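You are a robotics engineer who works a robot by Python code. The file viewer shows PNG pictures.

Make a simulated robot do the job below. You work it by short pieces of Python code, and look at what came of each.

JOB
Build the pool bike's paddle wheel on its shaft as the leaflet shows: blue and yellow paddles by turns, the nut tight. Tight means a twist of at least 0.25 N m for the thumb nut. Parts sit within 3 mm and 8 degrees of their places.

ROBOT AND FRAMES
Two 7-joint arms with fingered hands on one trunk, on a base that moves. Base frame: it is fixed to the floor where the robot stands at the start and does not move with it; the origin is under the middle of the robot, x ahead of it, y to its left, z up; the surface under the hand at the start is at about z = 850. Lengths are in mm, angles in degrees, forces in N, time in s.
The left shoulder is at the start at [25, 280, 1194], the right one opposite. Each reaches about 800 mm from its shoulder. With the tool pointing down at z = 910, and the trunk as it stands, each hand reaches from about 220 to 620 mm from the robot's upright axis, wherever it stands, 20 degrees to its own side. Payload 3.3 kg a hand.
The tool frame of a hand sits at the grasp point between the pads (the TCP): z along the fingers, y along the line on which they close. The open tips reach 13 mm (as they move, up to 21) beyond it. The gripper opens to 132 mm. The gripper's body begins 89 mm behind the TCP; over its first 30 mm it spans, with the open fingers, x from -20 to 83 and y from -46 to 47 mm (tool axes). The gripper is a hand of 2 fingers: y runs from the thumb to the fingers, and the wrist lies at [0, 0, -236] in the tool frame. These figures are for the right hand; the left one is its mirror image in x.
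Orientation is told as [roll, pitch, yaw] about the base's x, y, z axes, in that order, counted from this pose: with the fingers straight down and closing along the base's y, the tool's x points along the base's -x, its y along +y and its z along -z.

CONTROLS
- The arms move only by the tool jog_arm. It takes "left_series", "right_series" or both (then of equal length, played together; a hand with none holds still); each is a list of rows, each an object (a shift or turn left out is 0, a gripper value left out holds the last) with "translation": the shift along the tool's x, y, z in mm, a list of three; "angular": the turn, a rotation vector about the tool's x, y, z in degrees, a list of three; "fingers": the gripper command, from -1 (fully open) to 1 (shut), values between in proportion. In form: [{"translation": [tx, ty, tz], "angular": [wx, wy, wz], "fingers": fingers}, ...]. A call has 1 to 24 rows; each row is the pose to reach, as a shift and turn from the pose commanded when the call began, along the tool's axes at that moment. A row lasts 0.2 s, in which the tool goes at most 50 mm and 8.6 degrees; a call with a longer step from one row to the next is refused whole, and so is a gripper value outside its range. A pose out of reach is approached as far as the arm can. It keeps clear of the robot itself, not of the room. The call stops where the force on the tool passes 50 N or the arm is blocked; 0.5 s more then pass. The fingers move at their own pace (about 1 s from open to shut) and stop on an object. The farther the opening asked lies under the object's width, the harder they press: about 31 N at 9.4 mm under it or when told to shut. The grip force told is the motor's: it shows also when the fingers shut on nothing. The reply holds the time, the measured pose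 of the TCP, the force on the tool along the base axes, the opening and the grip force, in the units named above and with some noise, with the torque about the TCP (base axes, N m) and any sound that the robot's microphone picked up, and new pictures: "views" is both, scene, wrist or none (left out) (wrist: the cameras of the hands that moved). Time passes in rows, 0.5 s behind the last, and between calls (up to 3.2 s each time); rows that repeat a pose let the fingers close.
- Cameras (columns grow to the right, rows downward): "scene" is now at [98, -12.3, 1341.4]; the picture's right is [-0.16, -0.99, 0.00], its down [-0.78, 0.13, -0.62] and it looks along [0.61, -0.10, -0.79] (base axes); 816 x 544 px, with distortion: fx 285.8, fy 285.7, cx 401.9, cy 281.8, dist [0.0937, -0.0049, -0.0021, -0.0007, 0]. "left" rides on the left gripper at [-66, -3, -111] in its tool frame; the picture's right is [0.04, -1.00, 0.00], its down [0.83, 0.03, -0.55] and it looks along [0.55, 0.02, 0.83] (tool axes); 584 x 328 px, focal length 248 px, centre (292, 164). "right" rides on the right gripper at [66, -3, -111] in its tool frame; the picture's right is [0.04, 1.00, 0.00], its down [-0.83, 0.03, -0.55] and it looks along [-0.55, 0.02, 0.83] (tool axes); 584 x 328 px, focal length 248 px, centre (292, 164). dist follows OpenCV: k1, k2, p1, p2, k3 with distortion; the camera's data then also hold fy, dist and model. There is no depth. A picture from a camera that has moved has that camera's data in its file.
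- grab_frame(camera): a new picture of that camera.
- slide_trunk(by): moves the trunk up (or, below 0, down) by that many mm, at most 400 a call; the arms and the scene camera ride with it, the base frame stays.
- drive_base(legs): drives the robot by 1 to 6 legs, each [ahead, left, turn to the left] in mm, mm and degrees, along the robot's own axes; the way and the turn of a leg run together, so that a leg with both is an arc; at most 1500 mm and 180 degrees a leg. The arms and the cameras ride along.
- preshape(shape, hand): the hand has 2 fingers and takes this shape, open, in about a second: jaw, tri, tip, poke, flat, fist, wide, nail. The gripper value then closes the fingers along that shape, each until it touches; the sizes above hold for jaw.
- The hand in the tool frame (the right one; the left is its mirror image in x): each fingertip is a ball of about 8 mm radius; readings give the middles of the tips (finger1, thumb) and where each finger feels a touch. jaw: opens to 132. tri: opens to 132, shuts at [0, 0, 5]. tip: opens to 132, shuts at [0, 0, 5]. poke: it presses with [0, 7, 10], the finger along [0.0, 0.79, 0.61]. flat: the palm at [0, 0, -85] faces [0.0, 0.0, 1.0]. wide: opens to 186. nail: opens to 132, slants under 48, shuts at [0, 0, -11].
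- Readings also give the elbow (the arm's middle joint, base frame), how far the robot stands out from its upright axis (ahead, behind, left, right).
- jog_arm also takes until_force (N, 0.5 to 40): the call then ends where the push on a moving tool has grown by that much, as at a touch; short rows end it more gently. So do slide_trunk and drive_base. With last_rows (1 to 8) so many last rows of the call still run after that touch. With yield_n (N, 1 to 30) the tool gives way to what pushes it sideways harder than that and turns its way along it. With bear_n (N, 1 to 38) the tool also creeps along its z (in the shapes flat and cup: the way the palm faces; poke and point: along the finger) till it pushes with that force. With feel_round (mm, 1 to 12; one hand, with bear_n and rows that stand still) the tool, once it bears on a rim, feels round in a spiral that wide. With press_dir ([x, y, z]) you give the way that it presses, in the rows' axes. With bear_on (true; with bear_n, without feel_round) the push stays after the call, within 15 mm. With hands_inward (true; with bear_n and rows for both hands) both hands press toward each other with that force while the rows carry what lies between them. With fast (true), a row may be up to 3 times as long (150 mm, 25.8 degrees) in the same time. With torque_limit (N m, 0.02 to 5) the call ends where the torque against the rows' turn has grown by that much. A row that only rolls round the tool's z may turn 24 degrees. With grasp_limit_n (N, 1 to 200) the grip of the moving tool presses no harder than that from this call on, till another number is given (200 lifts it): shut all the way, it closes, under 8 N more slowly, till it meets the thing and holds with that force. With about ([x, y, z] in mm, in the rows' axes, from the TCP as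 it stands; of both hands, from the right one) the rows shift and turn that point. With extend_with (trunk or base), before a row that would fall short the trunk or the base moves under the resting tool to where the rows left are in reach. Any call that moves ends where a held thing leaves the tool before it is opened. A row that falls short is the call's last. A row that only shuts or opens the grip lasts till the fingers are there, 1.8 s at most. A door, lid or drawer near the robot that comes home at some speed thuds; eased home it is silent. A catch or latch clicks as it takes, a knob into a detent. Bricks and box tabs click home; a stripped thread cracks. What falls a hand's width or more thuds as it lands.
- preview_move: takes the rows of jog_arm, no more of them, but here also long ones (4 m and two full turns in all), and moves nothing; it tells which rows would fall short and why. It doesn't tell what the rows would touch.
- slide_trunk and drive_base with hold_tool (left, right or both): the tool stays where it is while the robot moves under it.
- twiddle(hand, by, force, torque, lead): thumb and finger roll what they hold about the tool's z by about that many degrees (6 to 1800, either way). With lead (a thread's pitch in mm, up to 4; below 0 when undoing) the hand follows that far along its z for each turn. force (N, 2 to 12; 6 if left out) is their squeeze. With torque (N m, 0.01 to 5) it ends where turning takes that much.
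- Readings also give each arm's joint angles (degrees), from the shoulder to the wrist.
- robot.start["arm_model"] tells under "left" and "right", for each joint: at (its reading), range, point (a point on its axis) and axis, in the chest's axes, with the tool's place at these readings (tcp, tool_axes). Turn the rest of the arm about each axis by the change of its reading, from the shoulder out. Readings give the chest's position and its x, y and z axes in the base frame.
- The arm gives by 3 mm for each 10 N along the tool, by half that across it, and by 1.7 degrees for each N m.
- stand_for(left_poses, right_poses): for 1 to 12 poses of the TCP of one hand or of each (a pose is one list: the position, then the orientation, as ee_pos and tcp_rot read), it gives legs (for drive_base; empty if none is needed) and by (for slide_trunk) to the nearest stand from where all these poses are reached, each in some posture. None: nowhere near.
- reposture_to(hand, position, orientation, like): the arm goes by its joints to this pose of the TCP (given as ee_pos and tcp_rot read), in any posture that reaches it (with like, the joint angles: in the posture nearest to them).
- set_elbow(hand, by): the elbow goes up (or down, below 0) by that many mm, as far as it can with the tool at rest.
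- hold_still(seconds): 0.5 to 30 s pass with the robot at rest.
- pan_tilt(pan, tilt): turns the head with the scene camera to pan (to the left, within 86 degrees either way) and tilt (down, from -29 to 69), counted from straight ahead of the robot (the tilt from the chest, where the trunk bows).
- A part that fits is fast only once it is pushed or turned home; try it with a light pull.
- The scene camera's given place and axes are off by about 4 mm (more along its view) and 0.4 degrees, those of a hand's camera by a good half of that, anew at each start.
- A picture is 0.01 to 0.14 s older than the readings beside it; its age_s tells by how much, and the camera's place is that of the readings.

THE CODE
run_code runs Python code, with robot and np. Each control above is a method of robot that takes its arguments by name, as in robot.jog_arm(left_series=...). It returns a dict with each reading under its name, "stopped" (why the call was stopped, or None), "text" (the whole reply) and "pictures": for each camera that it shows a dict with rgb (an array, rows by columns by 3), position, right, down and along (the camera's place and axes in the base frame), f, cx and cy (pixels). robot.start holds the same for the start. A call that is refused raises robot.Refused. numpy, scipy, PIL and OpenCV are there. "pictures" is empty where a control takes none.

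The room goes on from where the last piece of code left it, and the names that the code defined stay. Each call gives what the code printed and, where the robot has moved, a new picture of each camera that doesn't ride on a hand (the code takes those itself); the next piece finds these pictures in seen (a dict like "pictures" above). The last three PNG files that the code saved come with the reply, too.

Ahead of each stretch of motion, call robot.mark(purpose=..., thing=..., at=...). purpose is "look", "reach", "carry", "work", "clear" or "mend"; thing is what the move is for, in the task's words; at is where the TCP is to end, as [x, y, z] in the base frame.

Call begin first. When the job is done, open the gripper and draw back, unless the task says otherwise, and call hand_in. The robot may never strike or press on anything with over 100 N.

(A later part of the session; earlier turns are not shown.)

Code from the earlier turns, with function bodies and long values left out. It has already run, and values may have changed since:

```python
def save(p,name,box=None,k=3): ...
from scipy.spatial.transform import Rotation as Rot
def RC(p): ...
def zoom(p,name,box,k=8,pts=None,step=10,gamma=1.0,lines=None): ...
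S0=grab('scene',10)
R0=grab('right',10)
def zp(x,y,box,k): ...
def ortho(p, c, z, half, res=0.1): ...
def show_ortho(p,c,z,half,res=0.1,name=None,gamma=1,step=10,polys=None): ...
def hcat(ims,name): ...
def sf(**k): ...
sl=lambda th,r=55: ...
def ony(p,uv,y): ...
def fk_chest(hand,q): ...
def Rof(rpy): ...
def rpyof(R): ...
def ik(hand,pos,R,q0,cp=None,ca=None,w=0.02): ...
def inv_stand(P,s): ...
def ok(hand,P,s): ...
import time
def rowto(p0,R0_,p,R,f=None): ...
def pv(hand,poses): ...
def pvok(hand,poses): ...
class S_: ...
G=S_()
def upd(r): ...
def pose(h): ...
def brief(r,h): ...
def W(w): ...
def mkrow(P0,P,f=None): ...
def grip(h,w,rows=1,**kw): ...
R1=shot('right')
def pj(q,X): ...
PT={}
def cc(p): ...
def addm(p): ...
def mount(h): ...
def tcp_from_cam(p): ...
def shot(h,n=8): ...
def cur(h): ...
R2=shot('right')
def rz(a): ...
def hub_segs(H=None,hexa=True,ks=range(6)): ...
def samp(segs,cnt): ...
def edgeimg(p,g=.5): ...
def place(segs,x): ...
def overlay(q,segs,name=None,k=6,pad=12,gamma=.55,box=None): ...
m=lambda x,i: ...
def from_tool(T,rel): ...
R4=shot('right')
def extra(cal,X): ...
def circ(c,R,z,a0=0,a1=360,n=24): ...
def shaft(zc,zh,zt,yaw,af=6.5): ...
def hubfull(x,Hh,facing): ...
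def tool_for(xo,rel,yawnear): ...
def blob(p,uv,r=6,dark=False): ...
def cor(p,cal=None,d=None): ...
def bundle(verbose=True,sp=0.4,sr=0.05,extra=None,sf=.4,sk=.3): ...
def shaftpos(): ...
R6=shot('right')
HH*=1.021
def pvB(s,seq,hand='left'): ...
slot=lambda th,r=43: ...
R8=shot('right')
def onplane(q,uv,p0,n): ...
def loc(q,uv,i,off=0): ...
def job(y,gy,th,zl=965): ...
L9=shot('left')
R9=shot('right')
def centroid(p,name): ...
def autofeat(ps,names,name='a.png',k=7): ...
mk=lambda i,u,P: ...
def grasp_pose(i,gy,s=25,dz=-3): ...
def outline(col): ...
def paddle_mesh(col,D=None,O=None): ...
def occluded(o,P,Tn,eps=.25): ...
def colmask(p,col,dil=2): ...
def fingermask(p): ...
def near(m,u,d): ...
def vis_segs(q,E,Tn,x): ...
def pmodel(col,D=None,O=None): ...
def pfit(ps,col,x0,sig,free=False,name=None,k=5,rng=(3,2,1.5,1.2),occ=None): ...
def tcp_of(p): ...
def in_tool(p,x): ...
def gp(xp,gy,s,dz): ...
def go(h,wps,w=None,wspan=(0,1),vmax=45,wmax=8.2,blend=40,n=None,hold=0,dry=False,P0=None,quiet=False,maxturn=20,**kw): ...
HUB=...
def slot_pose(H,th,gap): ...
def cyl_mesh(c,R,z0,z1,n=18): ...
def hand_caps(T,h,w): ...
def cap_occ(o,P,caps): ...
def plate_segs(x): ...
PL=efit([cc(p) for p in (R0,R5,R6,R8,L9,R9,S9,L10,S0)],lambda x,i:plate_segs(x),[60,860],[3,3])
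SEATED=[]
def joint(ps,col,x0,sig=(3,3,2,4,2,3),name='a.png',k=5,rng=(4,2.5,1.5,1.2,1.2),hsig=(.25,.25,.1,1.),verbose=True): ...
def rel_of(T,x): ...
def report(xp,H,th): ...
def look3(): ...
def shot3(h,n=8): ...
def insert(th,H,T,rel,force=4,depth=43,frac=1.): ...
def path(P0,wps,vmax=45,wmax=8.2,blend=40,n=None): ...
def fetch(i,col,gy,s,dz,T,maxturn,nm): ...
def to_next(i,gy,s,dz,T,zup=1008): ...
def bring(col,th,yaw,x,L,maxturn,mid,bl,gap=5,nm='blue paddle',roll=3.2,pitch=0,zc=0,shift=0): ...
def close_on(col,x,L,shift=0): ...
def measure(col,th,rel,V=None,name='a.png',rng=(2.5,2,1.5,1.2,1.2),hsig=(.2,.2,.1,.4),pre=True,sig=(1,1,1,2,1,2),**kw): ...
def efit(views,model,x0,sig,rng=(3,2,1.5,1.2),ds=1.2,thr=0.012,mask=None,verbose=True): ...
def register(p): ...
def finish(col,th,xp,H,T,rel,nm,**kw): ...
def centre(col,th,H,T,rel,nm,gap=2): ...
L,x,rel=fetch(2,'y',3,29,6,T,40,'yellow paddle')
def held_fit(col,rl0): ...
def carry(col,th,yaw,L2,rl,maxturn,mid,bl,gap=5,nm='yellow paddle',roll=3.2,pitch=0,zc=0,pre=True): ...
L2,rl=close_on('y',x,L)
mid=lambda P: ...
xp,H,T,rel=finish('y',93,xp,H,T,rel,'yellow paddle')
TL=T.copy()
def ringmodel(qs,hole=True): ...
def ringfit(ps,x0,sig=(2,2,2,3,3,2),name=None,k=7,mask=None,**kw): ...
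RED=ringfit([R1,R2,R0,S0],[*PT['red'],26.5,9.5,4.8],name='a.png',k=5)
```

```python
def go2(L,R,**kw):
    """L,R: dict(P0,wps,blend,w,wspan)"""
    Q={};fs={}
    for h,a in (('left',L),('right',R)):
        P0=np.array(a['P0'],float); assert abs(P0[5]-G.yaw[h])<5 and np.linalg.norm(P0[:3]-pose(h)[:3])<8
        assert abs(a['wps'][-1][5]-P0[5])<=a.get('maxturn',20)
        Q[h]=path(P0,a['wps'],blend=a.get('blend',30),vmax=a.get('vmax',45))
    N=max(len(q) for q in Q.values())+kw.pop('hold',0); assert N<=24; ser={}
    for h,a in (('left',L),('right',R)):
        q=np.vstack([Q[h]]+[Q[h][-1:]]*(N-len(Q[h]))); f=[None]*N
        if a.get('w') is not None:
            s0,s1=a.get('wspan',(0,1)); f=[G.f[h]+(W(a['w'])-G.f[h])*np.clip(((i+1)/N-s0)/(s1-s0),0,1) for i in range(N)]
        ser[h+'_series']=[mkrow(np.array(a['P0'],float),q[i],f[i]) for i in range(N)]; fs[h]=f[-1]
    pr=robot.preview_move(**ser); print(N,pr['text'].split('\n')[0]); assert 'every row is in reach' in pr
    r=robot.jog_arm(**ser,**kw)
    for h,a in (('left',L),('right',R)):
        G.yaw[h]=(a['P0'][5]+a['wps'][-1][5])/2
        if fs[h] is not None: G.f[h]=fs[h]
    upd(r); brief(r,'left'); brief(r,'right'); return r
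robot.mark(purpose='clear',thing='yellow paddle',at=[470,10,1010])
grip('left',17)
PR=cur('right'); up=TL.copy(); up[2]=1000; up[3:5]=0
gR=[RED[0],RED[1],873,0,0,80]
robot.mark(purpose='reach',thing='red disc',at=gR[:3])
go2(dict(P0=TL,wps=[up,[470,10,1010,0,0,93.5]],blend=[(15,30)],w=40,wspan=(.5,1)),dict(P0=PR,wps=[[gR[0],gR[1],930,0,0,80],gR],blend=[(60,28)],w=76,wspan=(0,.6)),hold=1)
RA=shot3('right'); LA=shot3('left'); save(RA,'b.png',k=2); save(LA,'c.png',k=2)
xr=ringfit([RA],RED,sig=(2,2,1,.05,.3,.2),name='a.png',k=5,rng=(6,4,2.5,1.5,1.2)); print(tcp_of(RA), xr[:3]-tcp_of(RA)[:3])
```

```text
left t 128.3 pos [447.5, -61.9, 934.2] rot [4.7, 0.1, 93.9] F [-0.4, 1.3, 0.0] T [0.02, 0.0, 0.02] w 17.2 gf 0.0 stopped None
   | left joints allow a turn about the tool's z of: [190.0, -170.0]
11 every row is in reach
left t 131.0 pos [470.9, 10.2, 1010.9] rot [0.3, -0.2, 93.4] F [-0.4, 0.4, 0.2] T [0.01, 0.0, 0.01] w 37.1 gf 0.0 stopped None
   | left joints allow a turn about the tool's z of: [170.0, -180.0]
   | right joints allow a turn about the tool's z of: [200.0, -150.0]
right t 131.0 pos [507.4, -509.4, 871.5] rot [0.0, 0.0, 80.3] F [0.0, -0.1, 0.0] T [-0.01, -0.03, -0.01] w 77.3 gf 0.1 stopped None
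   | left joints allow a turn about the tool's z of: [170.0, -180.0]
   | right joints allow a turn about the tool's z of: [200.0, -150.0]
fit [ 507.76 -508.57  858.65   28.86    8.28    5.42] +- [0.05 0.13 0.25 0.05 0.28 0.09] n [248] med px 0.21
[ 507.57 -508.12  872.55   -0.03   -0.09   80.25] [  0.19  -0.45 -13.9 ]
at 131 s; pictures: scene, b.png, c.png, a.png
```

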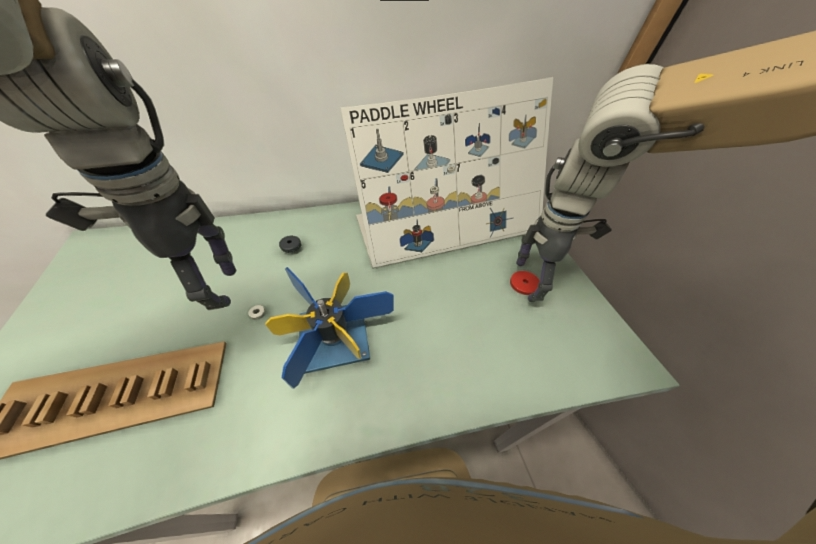

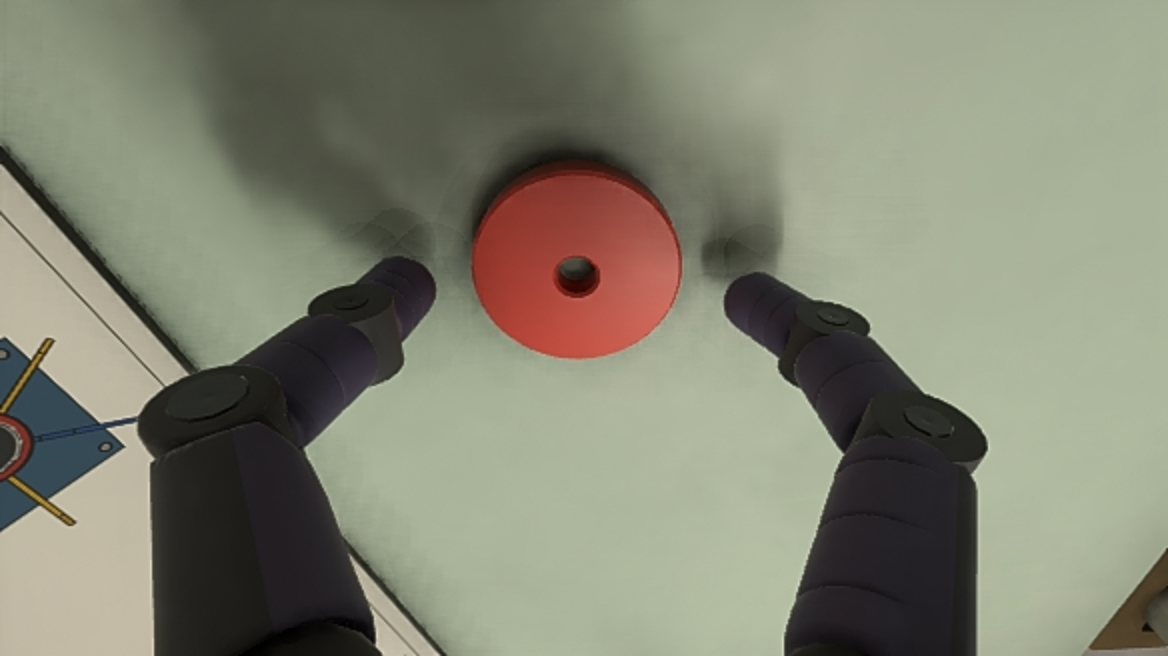

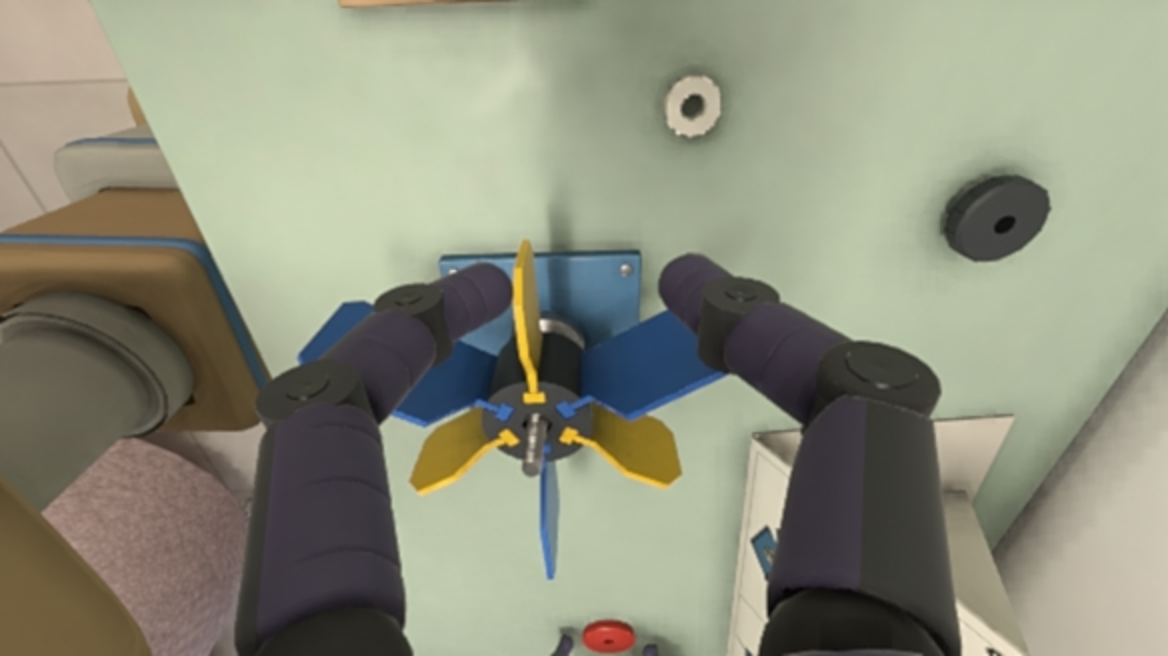

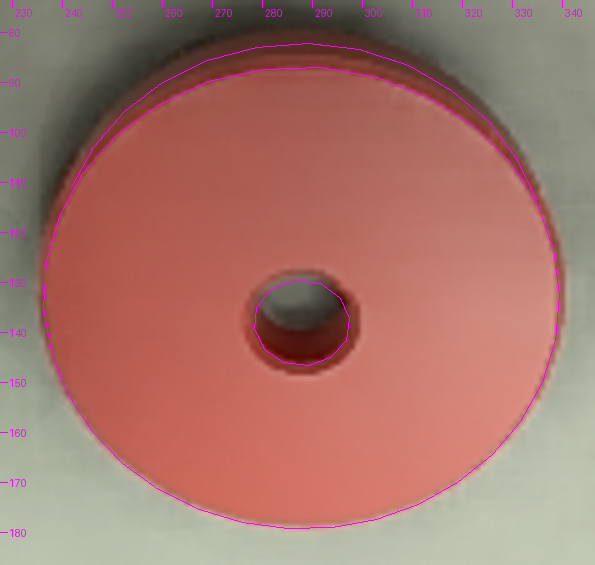

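```python
robot.mark(purpose='reach',thing='red disc',at=[507.7,-508.6,864])
r=upd(robot.jog_arm(right_series=[{'translation':[0,0,z],'fingers':W(70)} for z in (3,5.5,7,8.5,10,11.5,13)],until_force=2.5)); G.f['right']=W(70); brief(r,'right'); print(r.get('right_touch'),r['right_fingertips'])
RB=shot3('right'); print(tcp_of(RB))
if r['stopped']:
    r=grip('right',44,grasp_limit_n=14); print(r.get('right_touch'),r['right_fingertips'])
    RC_=shot3('right'); save(RC_,'b.png',k=2)
```

```text
right t 132.7 pos [507.5, -507.9, 864.6] rot [0.1, 0.0, 80.3] F [0.3, 1.0, -0.2] T [0.01, 0.0, -0.02] w 70.2 gf 0.1 stopped stopped in row 6 (right hand): the force on the tool changed by as much as was asked; the commanded pose now lies on the row's line, as far along as the tool got
   | right joints allow a turn about the tool's z of: [200.0, -150.0]
   | stopped in row 6 (right hand): the force on the tool changed by as much as was asked; the commanded pose now lies on the row's line, as far along as the tool got
None [[-0.5, 42.8, 5.2], [0.6, -44.1, 5.1]]
[ 507.93 -507.75  864.42    0.09   -0.05   80.25]
right t 133.7 pos [507.5, -508.0, 864.6] rot [0.0, 0.0, 80.3] F [0.0, 0.5, 0.0] T [-0.01, -0.02, -0.01] w 50.5 gf 14.2 stopped None
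   | right joints allow a turn about the tool's z of: [200.0, -150.0]
[[-0.2, 27.7, 5.6], [-0.1, -27.3, 4.9]] [[0.2, 32.5, 5.1], [-0.2, -34.1, 5.4]]
at 134 s; pictures: scene, b.png
```

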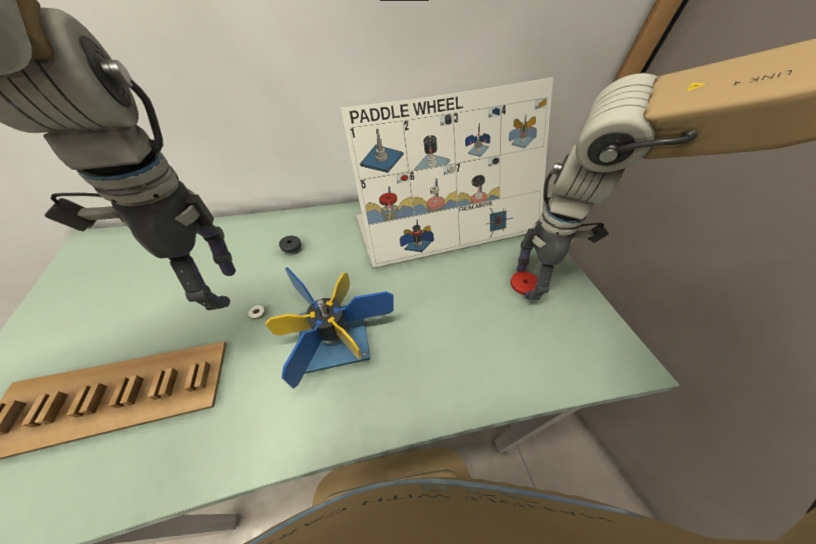

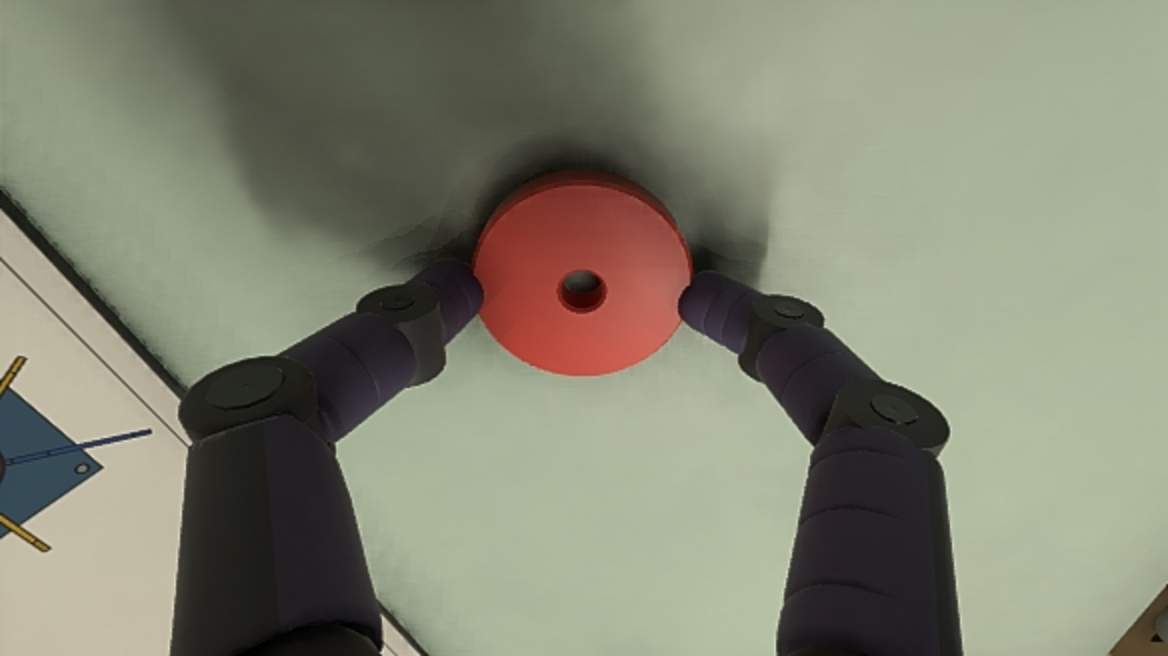

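```python
BASE=np.array([80.,-178.5,0]); print(G.last['robot x, y, heading'])
def pv_at(s,seq,hand):
    """preview poses as seen from stand s (base frame), from the present stand"""
    P0=pose(hand); rows=[]
    for q in seq:
        d=rz(-s[2])@np.array([q[0]-s[0],q[1]-s[1],0]); w=rz(BASE[2])@d
        rows.append(mkrow(P0,np.array([BASE[0]+w[0],BASE[1]+w[1],q[2],q[3],q[4],q[5]-s[2]+BASE[2]])))
    r=robot.preview_move(**{hand+'_series':rows}); return r['text'].split('\n')[0][:200]
for s in [(110,-110,0),(110,-90,0),(110,-70,0),(80,-178,14),(100,-150,8)]:
    print(s,pv_at(s,[[480,-330,1000,0,0,90],[447,-109,1000,0,0,93.5],[447,-109,940,0,0,93.5]],'right'))
for s in [(140,-180,0),(140,-180,-4),(130,-180,-7),(120,-180,-10),(140,-150,-8),(125,-150,-12)]:
    print(s,pv_at(s,[[522,33,960,0,0,93],[522,33,850,0,0,93],[500,-30,1010,0,0,93],[447,-109,1000,0,0,93.5],[447,-109,940,0,0,93.5],[447,-109,1000,0,0,93.5],[693,-18,930,0,0,93],[693,-18,860,0,0,93],[710,-18,860,0,0,93]],'left'))
```

```text
[82.3, -179.3, 0.1]
(110, -110, 0) every row is in reach
(110, -90, 0) every row is in reach
(110, -70, 0) every row is in reach
(80, -178, 14) every row is in reach
(100, -150, 8) every row is in reach
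(140, -180, 0) left hand would fall short: row 7, 8, 9 (row 7: joint 3 at its end (1 is at the shoulder); short by 23.0 mm and 0.0 degrees; another posture of the arm reaches the last pose; with extend_with the robo
(140, -180, -4) left hand would fall short: row 9 (row 9: joint 3 at its end (1 is at the shoulder); short by 16.0 mm and 0.0 degrees; another posture of the arm reaches the last pose; with extend_with the robot look
(130, -180, -7) left hand would fall short: row 9 (row 9: joint 3 at its end (1 is at the shoulder); short by 10.0 mm and 0.0 degrees; another posture of the arm reaches the last pose; with extend_with the robot look
(120, -180, -10) left hand would fall short: row 9 (row 9: joint 3 at its end (1 is at the shoulder); short by 7.0 mm and 0.0 degrees; another posture of the arm reaches the last pose; with extend_with the robot looks
(140, -150, -8) left hand would fall short: row 9 (row 9: joint 3 at its end (1 is at the shoulder); short by 4.0 mm and 0.0 degrees; another posture of the arm reaches the last pose; with extend_with the robot looks
(125, -150, -12) every row is in reach
at 134 s; pictures: scene
```

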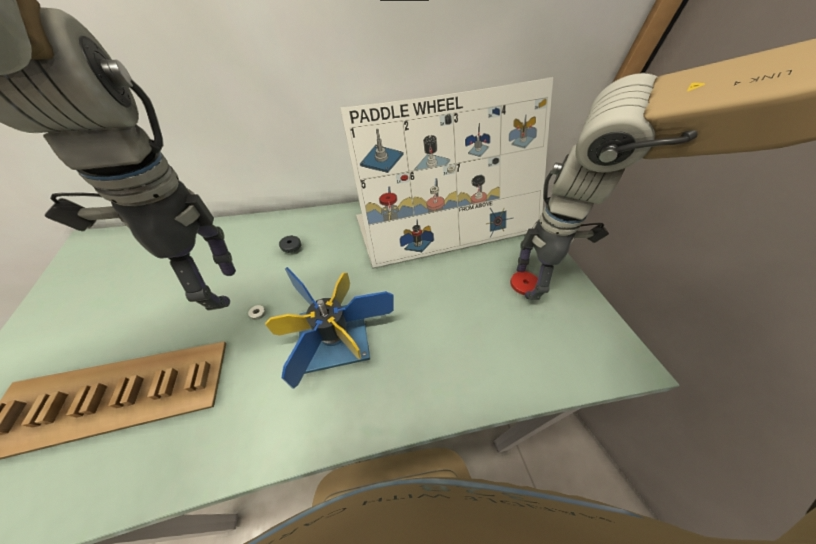

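```python
print(pv_at((125,-113,0),[[480,-330,1000,0,0,90],[447,-109,1000,0,0,93.5],[447,-109,940,0,0,93.5]],'right'))
for s in [(125,-113,-13),(125,-113,-16),(125,-130,-14)]:
    print(s,pv_at(s,[[522,33,960,0,0,93],[522,33,850,0,0,93],[500,-30,1010,0,0,93],[447,-109,1000,0,0,93.5],[447,-109,940,0,0,93.5],[447,-109,1000,0,0,93.5],[693,-18,930,0,0,93],[693,-18,860,0,0,93],[705,-18,860,0,0,93]],'left'))
P=tcp_of(RC_); tgt=[430,-330,1005,0,0,93.5]
robot.mark(purpose='carry',thing='red disc',at=tgt[:3])
go('right',[P+[0,0,70,0,0,0],tgt],P0=P,blend=[(35,60)],vmax=40)
RD_=shot3('right'); save(RD_,'b.png',k=2); print(G.last.get('right_touch'))
```

```text
every row is in reach
(125, -113, -13) every row is in reach
(125, -113, -16) every row is in reach
(125, -130, -14) every row is in reach
right t 137.1 pos [430.5, -329.5, 1004.9] rot [-0.1, -0.1, 93.2] F [0.7, 0.5, -1.1] T [-0.01, 0.01, -0.01] w 49.8 gf 13.6 stopped None
   | right joints allow a turn about the tool's z of: [170.0, -180.0]
[[-0.3, 28.9, 5.4], [0.3, -27.8, 5.0]]
at 137 s; pictures: scene, b.png
```

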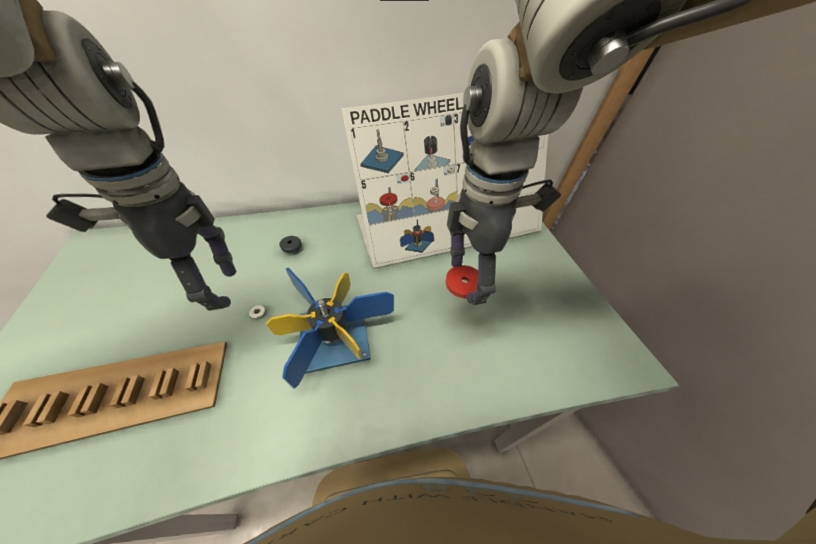

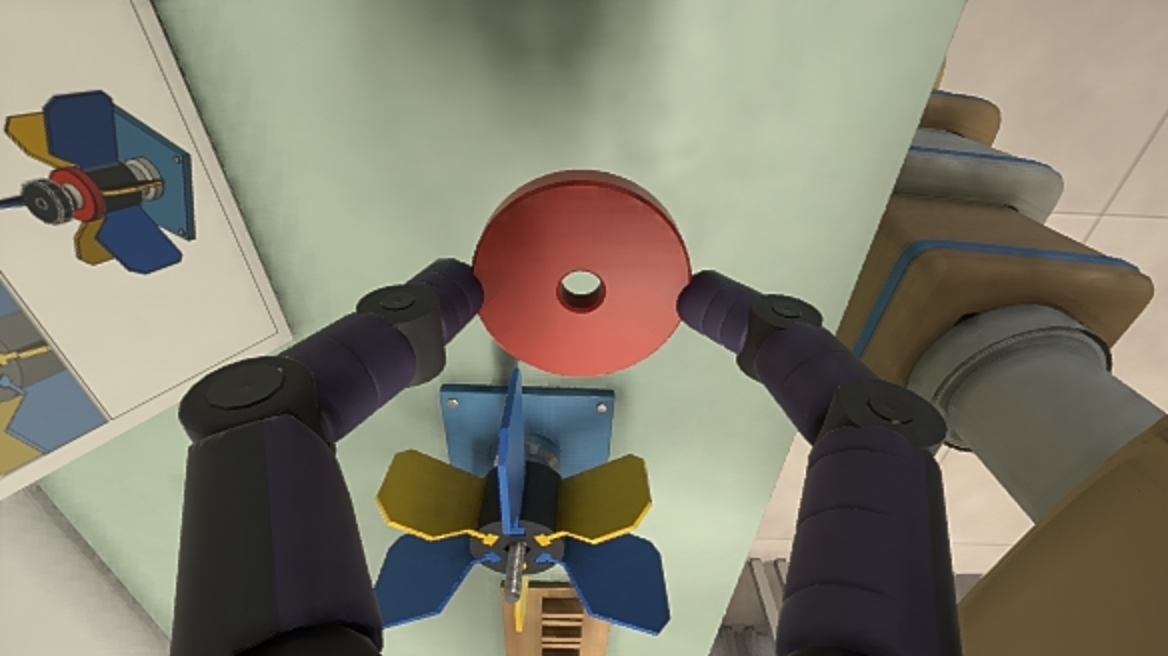

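```python
robot.mark(purpose='carry',thing='red disc',at=[475,-265,1005])
r=upd(robot.drive_base(legs=[[45,65,0]])); brief(r,'left'); brief(r,'right'); print(r['robot x, y, heading'])
assert not r['stopped']
RE=shot3('right'); LE=shot3('left'); SE=shot3('scene'); save(RE,'b.png',k=2); save(LE,'c.png',k=2)
# disc model: top face, chamfers, hole
def disc_segs(x,D,az):
    s=[circ((0,0),D['Rt'],0,n=32),circ((0,0),D['R'],-D['h']+.8,az-60,az+60,12),circ((0,0),D['rc'],0,n=14),circ((0,0),D['rh'],-D['h']+.5,az+180-50,az+180+50,4)]
    return place(np.concatenate(s),x)
DR=dict(Rt=28.2,R=29.1,h=8.8,rc=6.6,rh=5.4)
qs=[cc(p) for p in (R1,R2,RA,RB)]; ks=list(DR)
mm=lambda x,i: disc_segs(np.r_[x[:3]+(x[8+3*(i-2):11+3*(i-2)] if i>=2 else 0),0,0,0],dict(zip(ks,x[3:8])),np.degrees(np.arctan2(qs[i]['position'][1]-RED[1],qs[i]['position'][0]-RED[0])))
xx=efit(qs,mm,np.r_[RED[:3],[DR[k] for k in ks],np.zeros(6)],[1,1,1,1,1,1,1,1]+[.8]*6,ds=1,rng=(3,2,1.5,1))
hcat([overlay(qs[i],mm(xx,i),k=6,gamma=.7,pad=6) for i in (1,3)],'a.png')
```

```text
left t 138.8 pos [515.0, 75.9, 1009.4] rot [0.3, -0.1, 93.3] F [0.5, 0.0, 0.1] T [-0.03, -0.04, 0.0] w 37.2 gf 0.1 stopped None
right t 138.8 pos [474.0, -266.5, 1004.8] rot [-0.1, 0.0, 93.1] F [0.5, -0.8, -0.5] T [-0.02, -0.01, -0.01] w 49.8 gf 14.2 stopped None
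[129.4, -114.8, -0.0]
fit [ 507.39 -509.08  861.02   28.72   29.99    8.25    6.71    5.21    0.35    0.1    -1.64    0.85    0.53   -1.85] +- [0.26 0.06 0.2  0.05 0.09 0.15 0.05 0.14 0.25 0.15 0.23 0.25 0.15 0.22] n [286, 263, 293, 290] med px 0.2
at 139 s; pictures: scene, b.png, c.png, a.png
```

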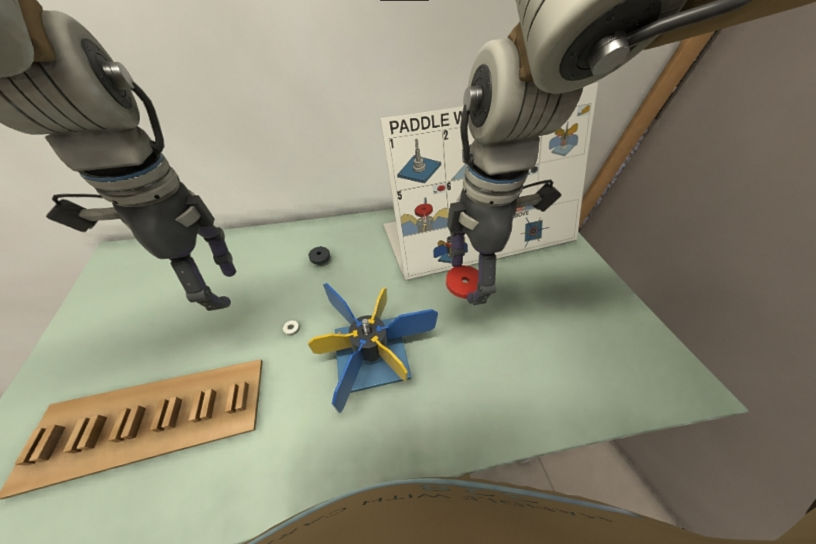

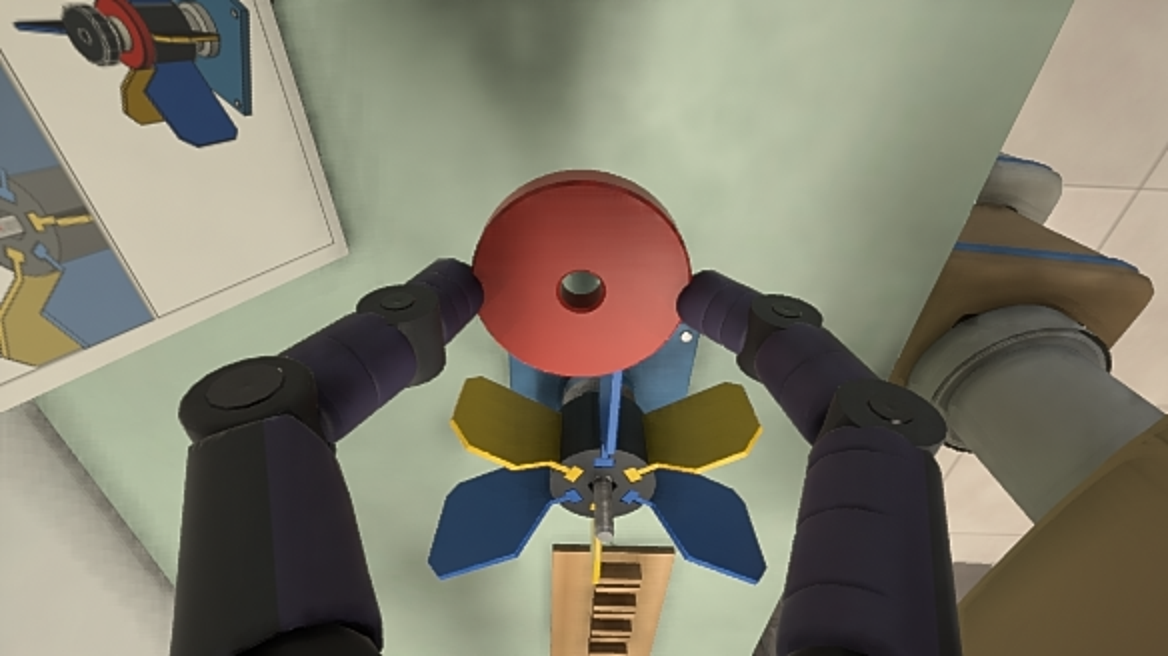

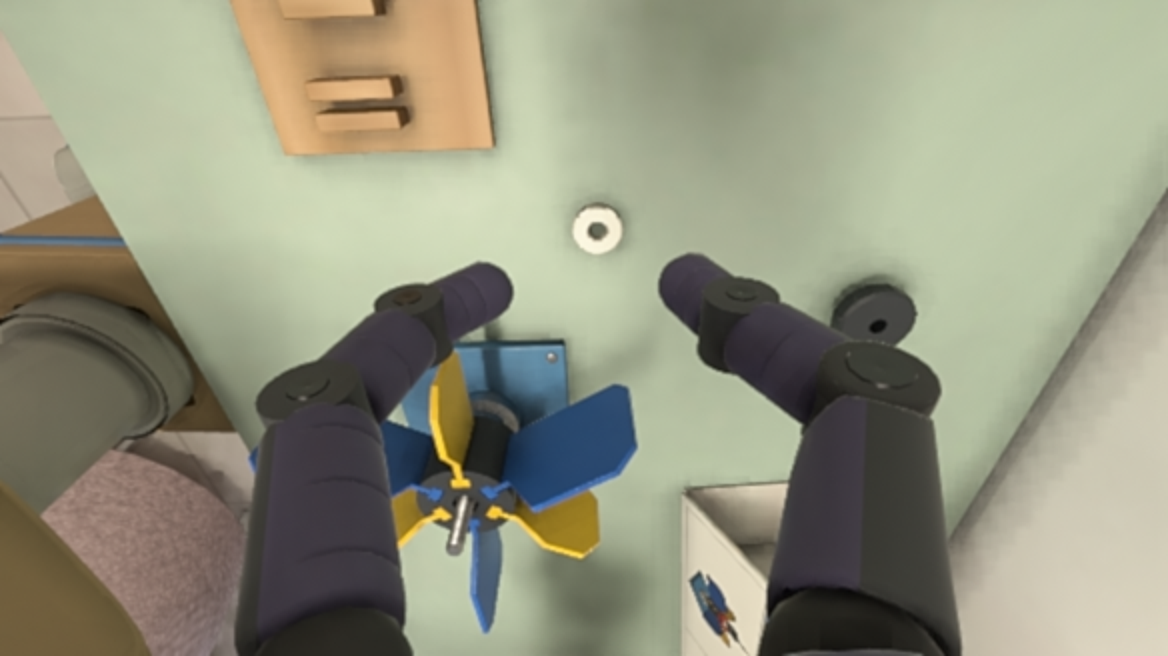

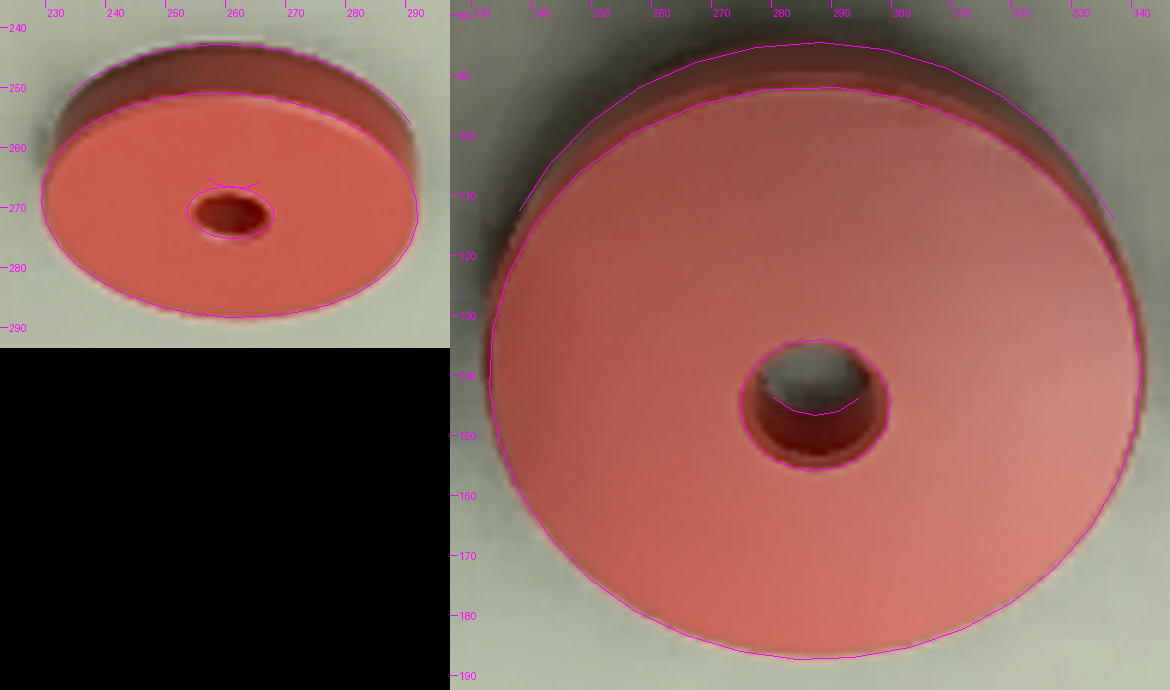

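```python
BASE=np.array([125.,-113.5,0])
MESH={c:paddle_mesh(c) for c in 'by'}
SE_=[(c,x.copy()) for c,x in SEATED]
for c,x in SE_:
    sp=slot_pose(HUB,x[5],0); x[:2]=sp[:2]; x[2]=935.3; x[3]=0; x[4]=1.; x[5]=sp[5]
def occluders(ps_all,i,held=None):
    caps=[]
    for p in ps_all:
        if p['cam']=='scene': continue
        fc,bc=hand_caps(tcp_of(p),p['cam'],p.get('w',40)); caps+=fc+([] if p is ps_all[i] else bc)
    return caps
def static_tris(S): return np.concatenate([cyl_mesh(HUB,4.6,930,965.5,10),cyl_mesh(HUB,28.6,HUB[2]-HH,HUB[2]-.3)]+[place(MESH[c][1],x) for c,x in S])
def static_segs(S): return np.concatenate([place(hub_segs(hexa=False),np.r_[HUB[:3],0,0,HUB[5]]),plate_segs(PL)]+[place(MESH[c][0],x) for c,x in S])
def warp(S,d,q): return (S-q['position'])@Rot.from_rotvec(np.radians(d[3:])).as_matrix().T+q['position']+d[:3]
def absorb(p,d):
    q=cc(p); M=RC(q); p['d']=p.get('d',np.zeros(6))+np.r_[-M@d[:3],M@d[3:]]
def wheelfit(ps,groups):
    for p in ps: register(p)
    qs=[cc(p) for p in ps]
    def S_of(x): return [(c,x[6*j:6*j+6]) for j,(c,_) in enumerate(SE_)]
    def model(x,i):
        G.x=x; return warp(static_segs(S_of(x)),x[36+6*i:42+6*i],qs[i])
    def mask(i,u,P):
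        x=G.x; o=qs[i]['position']; Tr=warp(static_tris(S_of(x)),x[36+6*i:42+6*i],qs[i]); g=groups[i]
        red=(ps[i]['rgb'][...,0]>1.8*ps[i]['rgb'][...,1].astype(float))
        return ~occluded(o,P,Tr,eps=1.)&~cap_occ(o,P,occluders(g,[k for k,a in enumerate(g) if a is ps[i]][0]))&~near(red,u,3)
    x0=np.r_[np.concatenate([x for _,x in SE_]),np.zeros(6*len(ps))]
    x=efit(qs,model,x0,np.r_[np.tile([.3,.3,.3,1,1.5,1.5],6),np.tile([1,1,1,.07,.07,.07],len(ps))],rng=(4,2.5,1.5,1.2),ds=2.5,mask=mask,verbose=False)
    for i,p in enumerate(ps): absorb(p,x[36+6*i:42+6*i])
    print(x[:36].reshape(6,6)); print(x[36:].reshape(-1,6)); return S_of(x)
LA['w']=37;LE['w']=37;RE['w']=50;RD_['w']=50
t=time.time(); SE_=wheelfit([LA,RD_,LE,RE,SE],[[LA],[RD_],[LE,RE],[LE,RE],[LE,RE,SE]]); print(time.time()-t)
def vis_static(q,S):
    Tr=static_tris(S); out=[]
    for a,b in static_segs(S):
        n=max(1,int(np.linalg.norm(b-a)/3)); P=a+(b-a)*np.linspace(0,1,n+1)[:,None]; v=~occluded(q['position'],(P[1:]+P[:-1])/2,Tr,eps=1)
        out+=[(P[i],P[i+1]) for i in range(n) if v[i]]
    return np.array(out)
hcat([overlay(cc(p),np.concatenate([vis_static(cc(p),SE_),circ(HUB,4.2,966)]),k=4,pad=3,gamma=.7) for p in (RE,LE)],'a.png')
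```

```text
[[ 462.42  -98.54  935.39   -0.48    1.05   33.71]
 [ 448.49 -127.68  935.29   -0.17    1.1   -86.36]
 [ 430.02 -101.09  935.28    0.16    1.2   153.54]
 [ 463.39 -116.98  935.23   -0.12    1.33  -26.35]
 [ 431.88 -119.32  935.16    0.3     1.35 -146.06]
 [ 446.11  -91.16  935.35    0.07    1.19   93.66]]
[[ 0.5  -0.72 -0.34  0.01  0.02  0.04]
 [ 0.58 -0.69  0.56  0.    0.02  0.02]
 [ 0.48 -0.15  0.07 -0.01  0.    0.01]
 [ 0.27 -1.09  1.    0.   -0.05 -0.03]
 [-0.04 -0.22  0.22  0.    0.   -0.03]]
46.83493900299072
at 139 s; pictures: a.png
```

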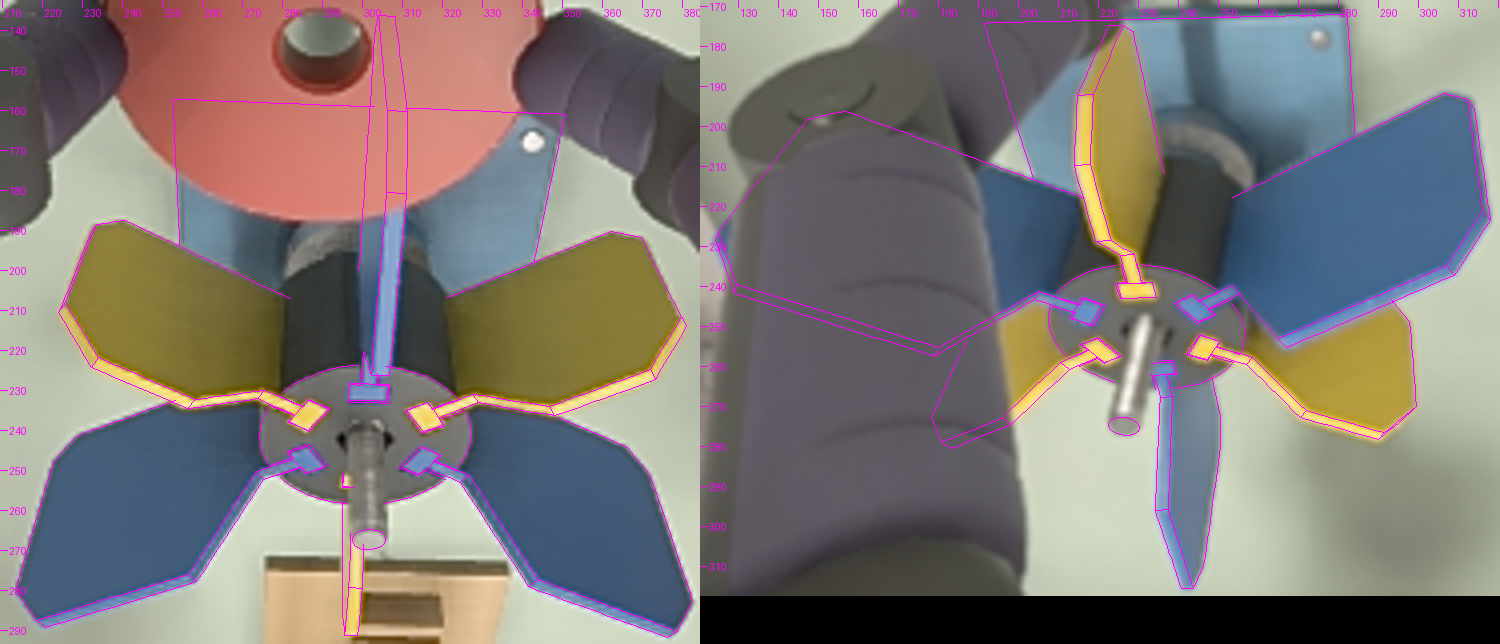

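```python
qs=[cc(p) for p in (LA,RD_,LE,RE)]
def studm(x,i):
    az=np.degrees(np.arctan2(qs[i]['position'][1]-x[1],qs[i]['position'][0]-x[0])); s=[circ(x,x[3],x[2],az+100,az+260,6)]
    for sg in (-90,90):
        a=np.radians(az+sg); c=np.array([x[0]+x[4]*np.cos(a),x[1]+x[4]*np.sin(a)]); s.append(np.array([[np.r_[c,x[2]-3],np.r_[c,x[2]-20]]]))
    return np.concatenate(s)
ST=efit(qs,studm,[*HUB[:2],966,4.4,4.9],[1,1,1.5,.7,.5],rng=(2.5,1.5,1.2),ds=.8)
hcat([overlay(q,studm(ST,i),k=9,pad=8,gamma=.7) for i,q in enumerate(qs)],'c.png')
DR=dict(Rt=28.5,R=29.5,h=8.4,rc=6.65,rh=5.3)
def ring_segs(x,D,q):
    o=q['position']; az=np.degrees(np.arctan2(o[1]-G.c[1],o[0]-G.c[0]))
    s=[circ((0,0),D['Rt'],0,n=32),circ((0,0),D['rc'],0,n=14),circ((0,0),D['R'],-D['h']+.5,az-60,az+60,12)]
    return place(np.concatenate(s),np.r_[x[:5],0])
def heldring(p,D,x0,sig=(2,2,.6,2,2),name=None):
    q=cc(p); G.c=np.array(x0[:2]); fc,_=hand_caps(tcp_of(p),p['cam'],p.get('w',50))
    x=efit([q],lambda x,i:ring_segs(x,D,q),x0,sig,rng=(5,3,2,1.2),ds=1,mask=lambda i,u,P:~cap_occ(q['position'],P,fc))
    if name: overlay(q,ring_segs(x,D,q),name,k=6,gamma=.7)
    return np.r_[x,0]
T=tcp_of(RE); xd=heldring(RE,DR,[T[0],T[1],T[2]-4.9,0,0],name='b.png'); relD=rel_of(T,np.r_[xd[:5],T[5]]); print(relD[0])
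hov=tool_for([ST[0],ST[1],ST[2]+4+DR['h'],0,0,93.5],relD,93.5); print(hov)
robot.mark(purpose='carry',thing='red disc',at=list(hov[:3]))
go('right',[hov+[0,0,18,0,0,0],hov],P0=T,blend=[(40,9)],hold=2)
```

```text
fit [ 447.03 -108.95  966.34    4.05    4.95] +- [0.07 0.19 0.31 0.34 0.07] n [39, 56, 51, 49] med px 0.14
fit [ 473.61 -265.83  999.77    4.42    0.31] +- [0.07 0.08 0.2  0.34 0.43] n [241] med px 0.36
[1.71 0.95 4.88]
[ 447.49 -107.23  983.68   -4.5    -0.29   93.52]
right t 141.2 pos [447.9, -107.4, 984.0] rot [-4.4, -0.2, 93.3] F [-0.2, -1.0, 0.1] T [0.0, -0.02, 0.03] w 49.8 gf 14.1 stopped None
   | right joints allow a turn about the tool's z of: [160.0, -90.0]
at 141 s; pictures: scene, c.png, b.png
```

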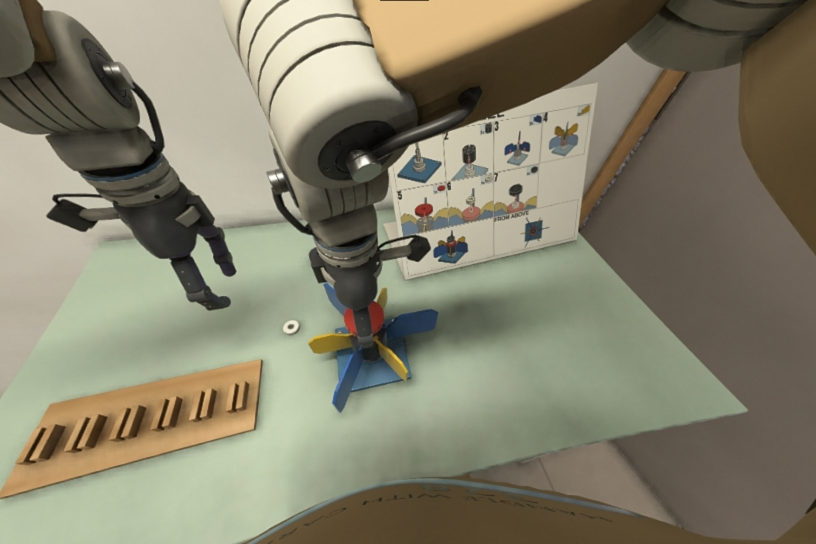

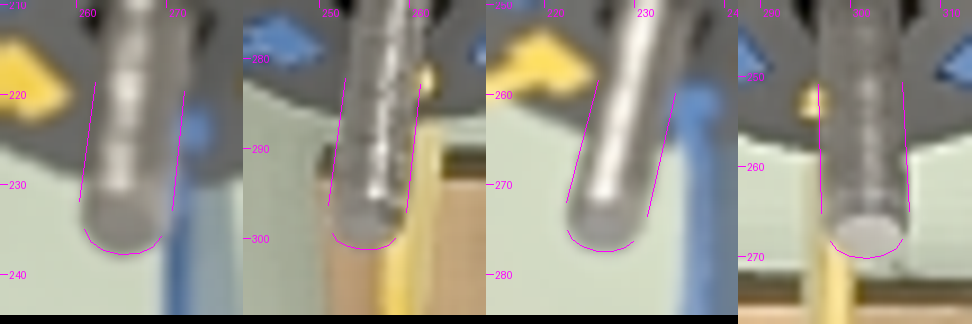

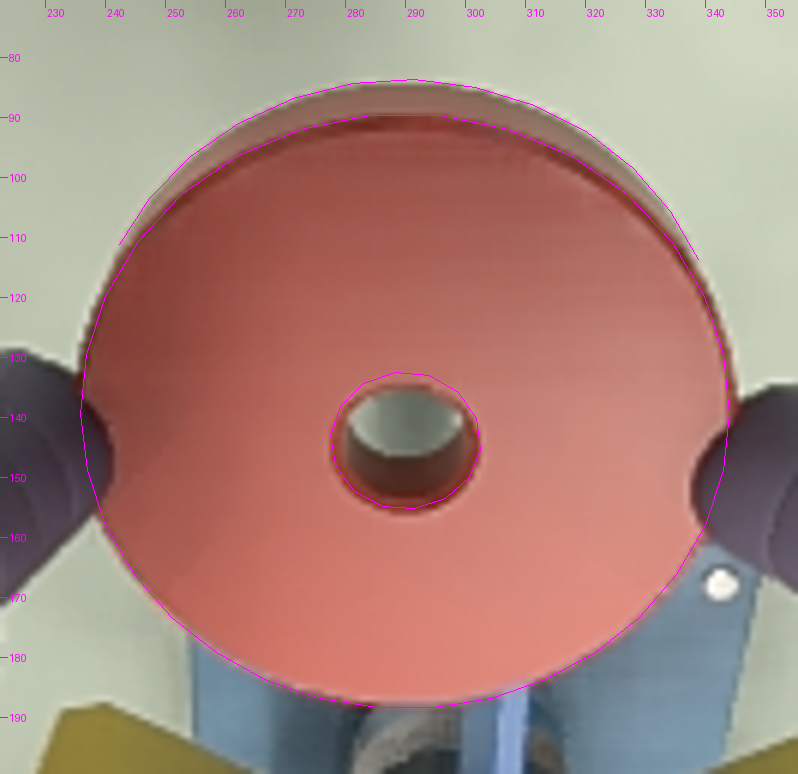

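```python
DR=dict(Rt=28.72,R=29.9,h=8.3,rc=6.71,rh=5.25)
STAT=static_segs(SE_); STRI=static_tris(SE_)
def regwheel(ps,held=None):
    """register pictures on the built wheel; held=(centre,R,h) hides part of it"""
    for i,p in enumerate(ps):
        register(p); q=cc(p); caps=occluders(ps,i); Tr=STRI
        if held is not None: Tr=np.concatenate([STRI,cyl_mesh(held[0],held[1]+2.5,held[0][2]-held[2]-2,held[0][2]+2)])
        def mask(_,u,P):
            d=G.x; return ~occluded(q['position'],P,warp(Tr,d,q),eps=1.)&~cap_occ(q['position'],P,caps)
        def model(x,_):
            G.x=x; return warp(STAT,x,q)
        d=efit([q],model,np.zeros(6),[1.2,1.2,1.2,.05,.05,.05],rng=(4,2.5,1.5,1.2),ds=2.5,mask=mask,verbose=False); absorb(p,d); print(p['cam'],'shift',d,'n',len(G.res),'med',np.median(np.abs(G.res)).round(2))
def lookall():
    V=look3()
    for p in V[:2]: p['w']=G.last[p['cam']+'_grip_width']
    return V
V=lookall(); regwheel(V,held=([*ST[:2],979],30,9))
T=tcp_of(V[1]); print(T)
x0=from_tool(T,(np.array([0,.6,5.2]),Rof([0,0,0]).T)); Rw=Rof(T[3:])@Rof([0,0,T[5]]).T; e=Rot.from_matrix(Rw).as_euler('xyz',degrees=True); x0=np.r_[x0[:3],e[:2]]; print(x0)
def heldring2(V,D,x0,sig=(2,2,1,1,1),name='a.png',use=(0,1,2),rng=(3,2,1.2,1.2)):
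    qs=[cc(V[i]) for i in use]; G.c=np.array(x0[:2]); caps=[occluders(V,i) for i in use]
    x=efit(qs,lambda x,i:ring_segs(x,D,qs[i]),x0,sig,rng=rng,ds=1,mask=lambda i,u,P:~cap_occ(qs[i]['position'],P,[(a,b,r*.9) for a,b,r in caps[i]]))
    ims=[]
    for q in qs:
        sg=np.concatenate([ring_segs(x,D,q),circ(ST,4.1,ST[2],n=12)]); U=pj(q,sg.reshape(-1,3)); w=np.ptp(U[:,0])+20; ims.append(overlay(q,sg,k=int(max(3,560/w)),gamma=.6,pad=10))
    hcat(ims,name); return x
xd=heldring2(V,DR,x0); print('disc - stud',xd[:3]-ST[:3]); save(V[1],'b.png',k=2)
```

```text
left shift [ 0.57 -0.18  0.42 -0.01  0.03  0.01] n 605 med 0.29
right shift [ 0.37 -0.25 -0.25 -0.    0.03 -0.01] n 437 med 0.2
scene shift [ 0.14 -0.16 -0.15  0.01 -0.01 -0.02] n 635 med 0.14
[ 447.79 -106.64  983.64   -4.38   -0.17   93.45]
[ 447.59 -106.63  978.41    0.44   -4.37]
fit [ 447.39 -108.    979.52    0.18   -3.91] +- [0.05 0.04 0.05 0.12 0.21] n [190, 248, 130] med px 0.21
disc - stud [ 0.36  0.95 13.18]
at 141 s; pictures: a.png, b.png
```

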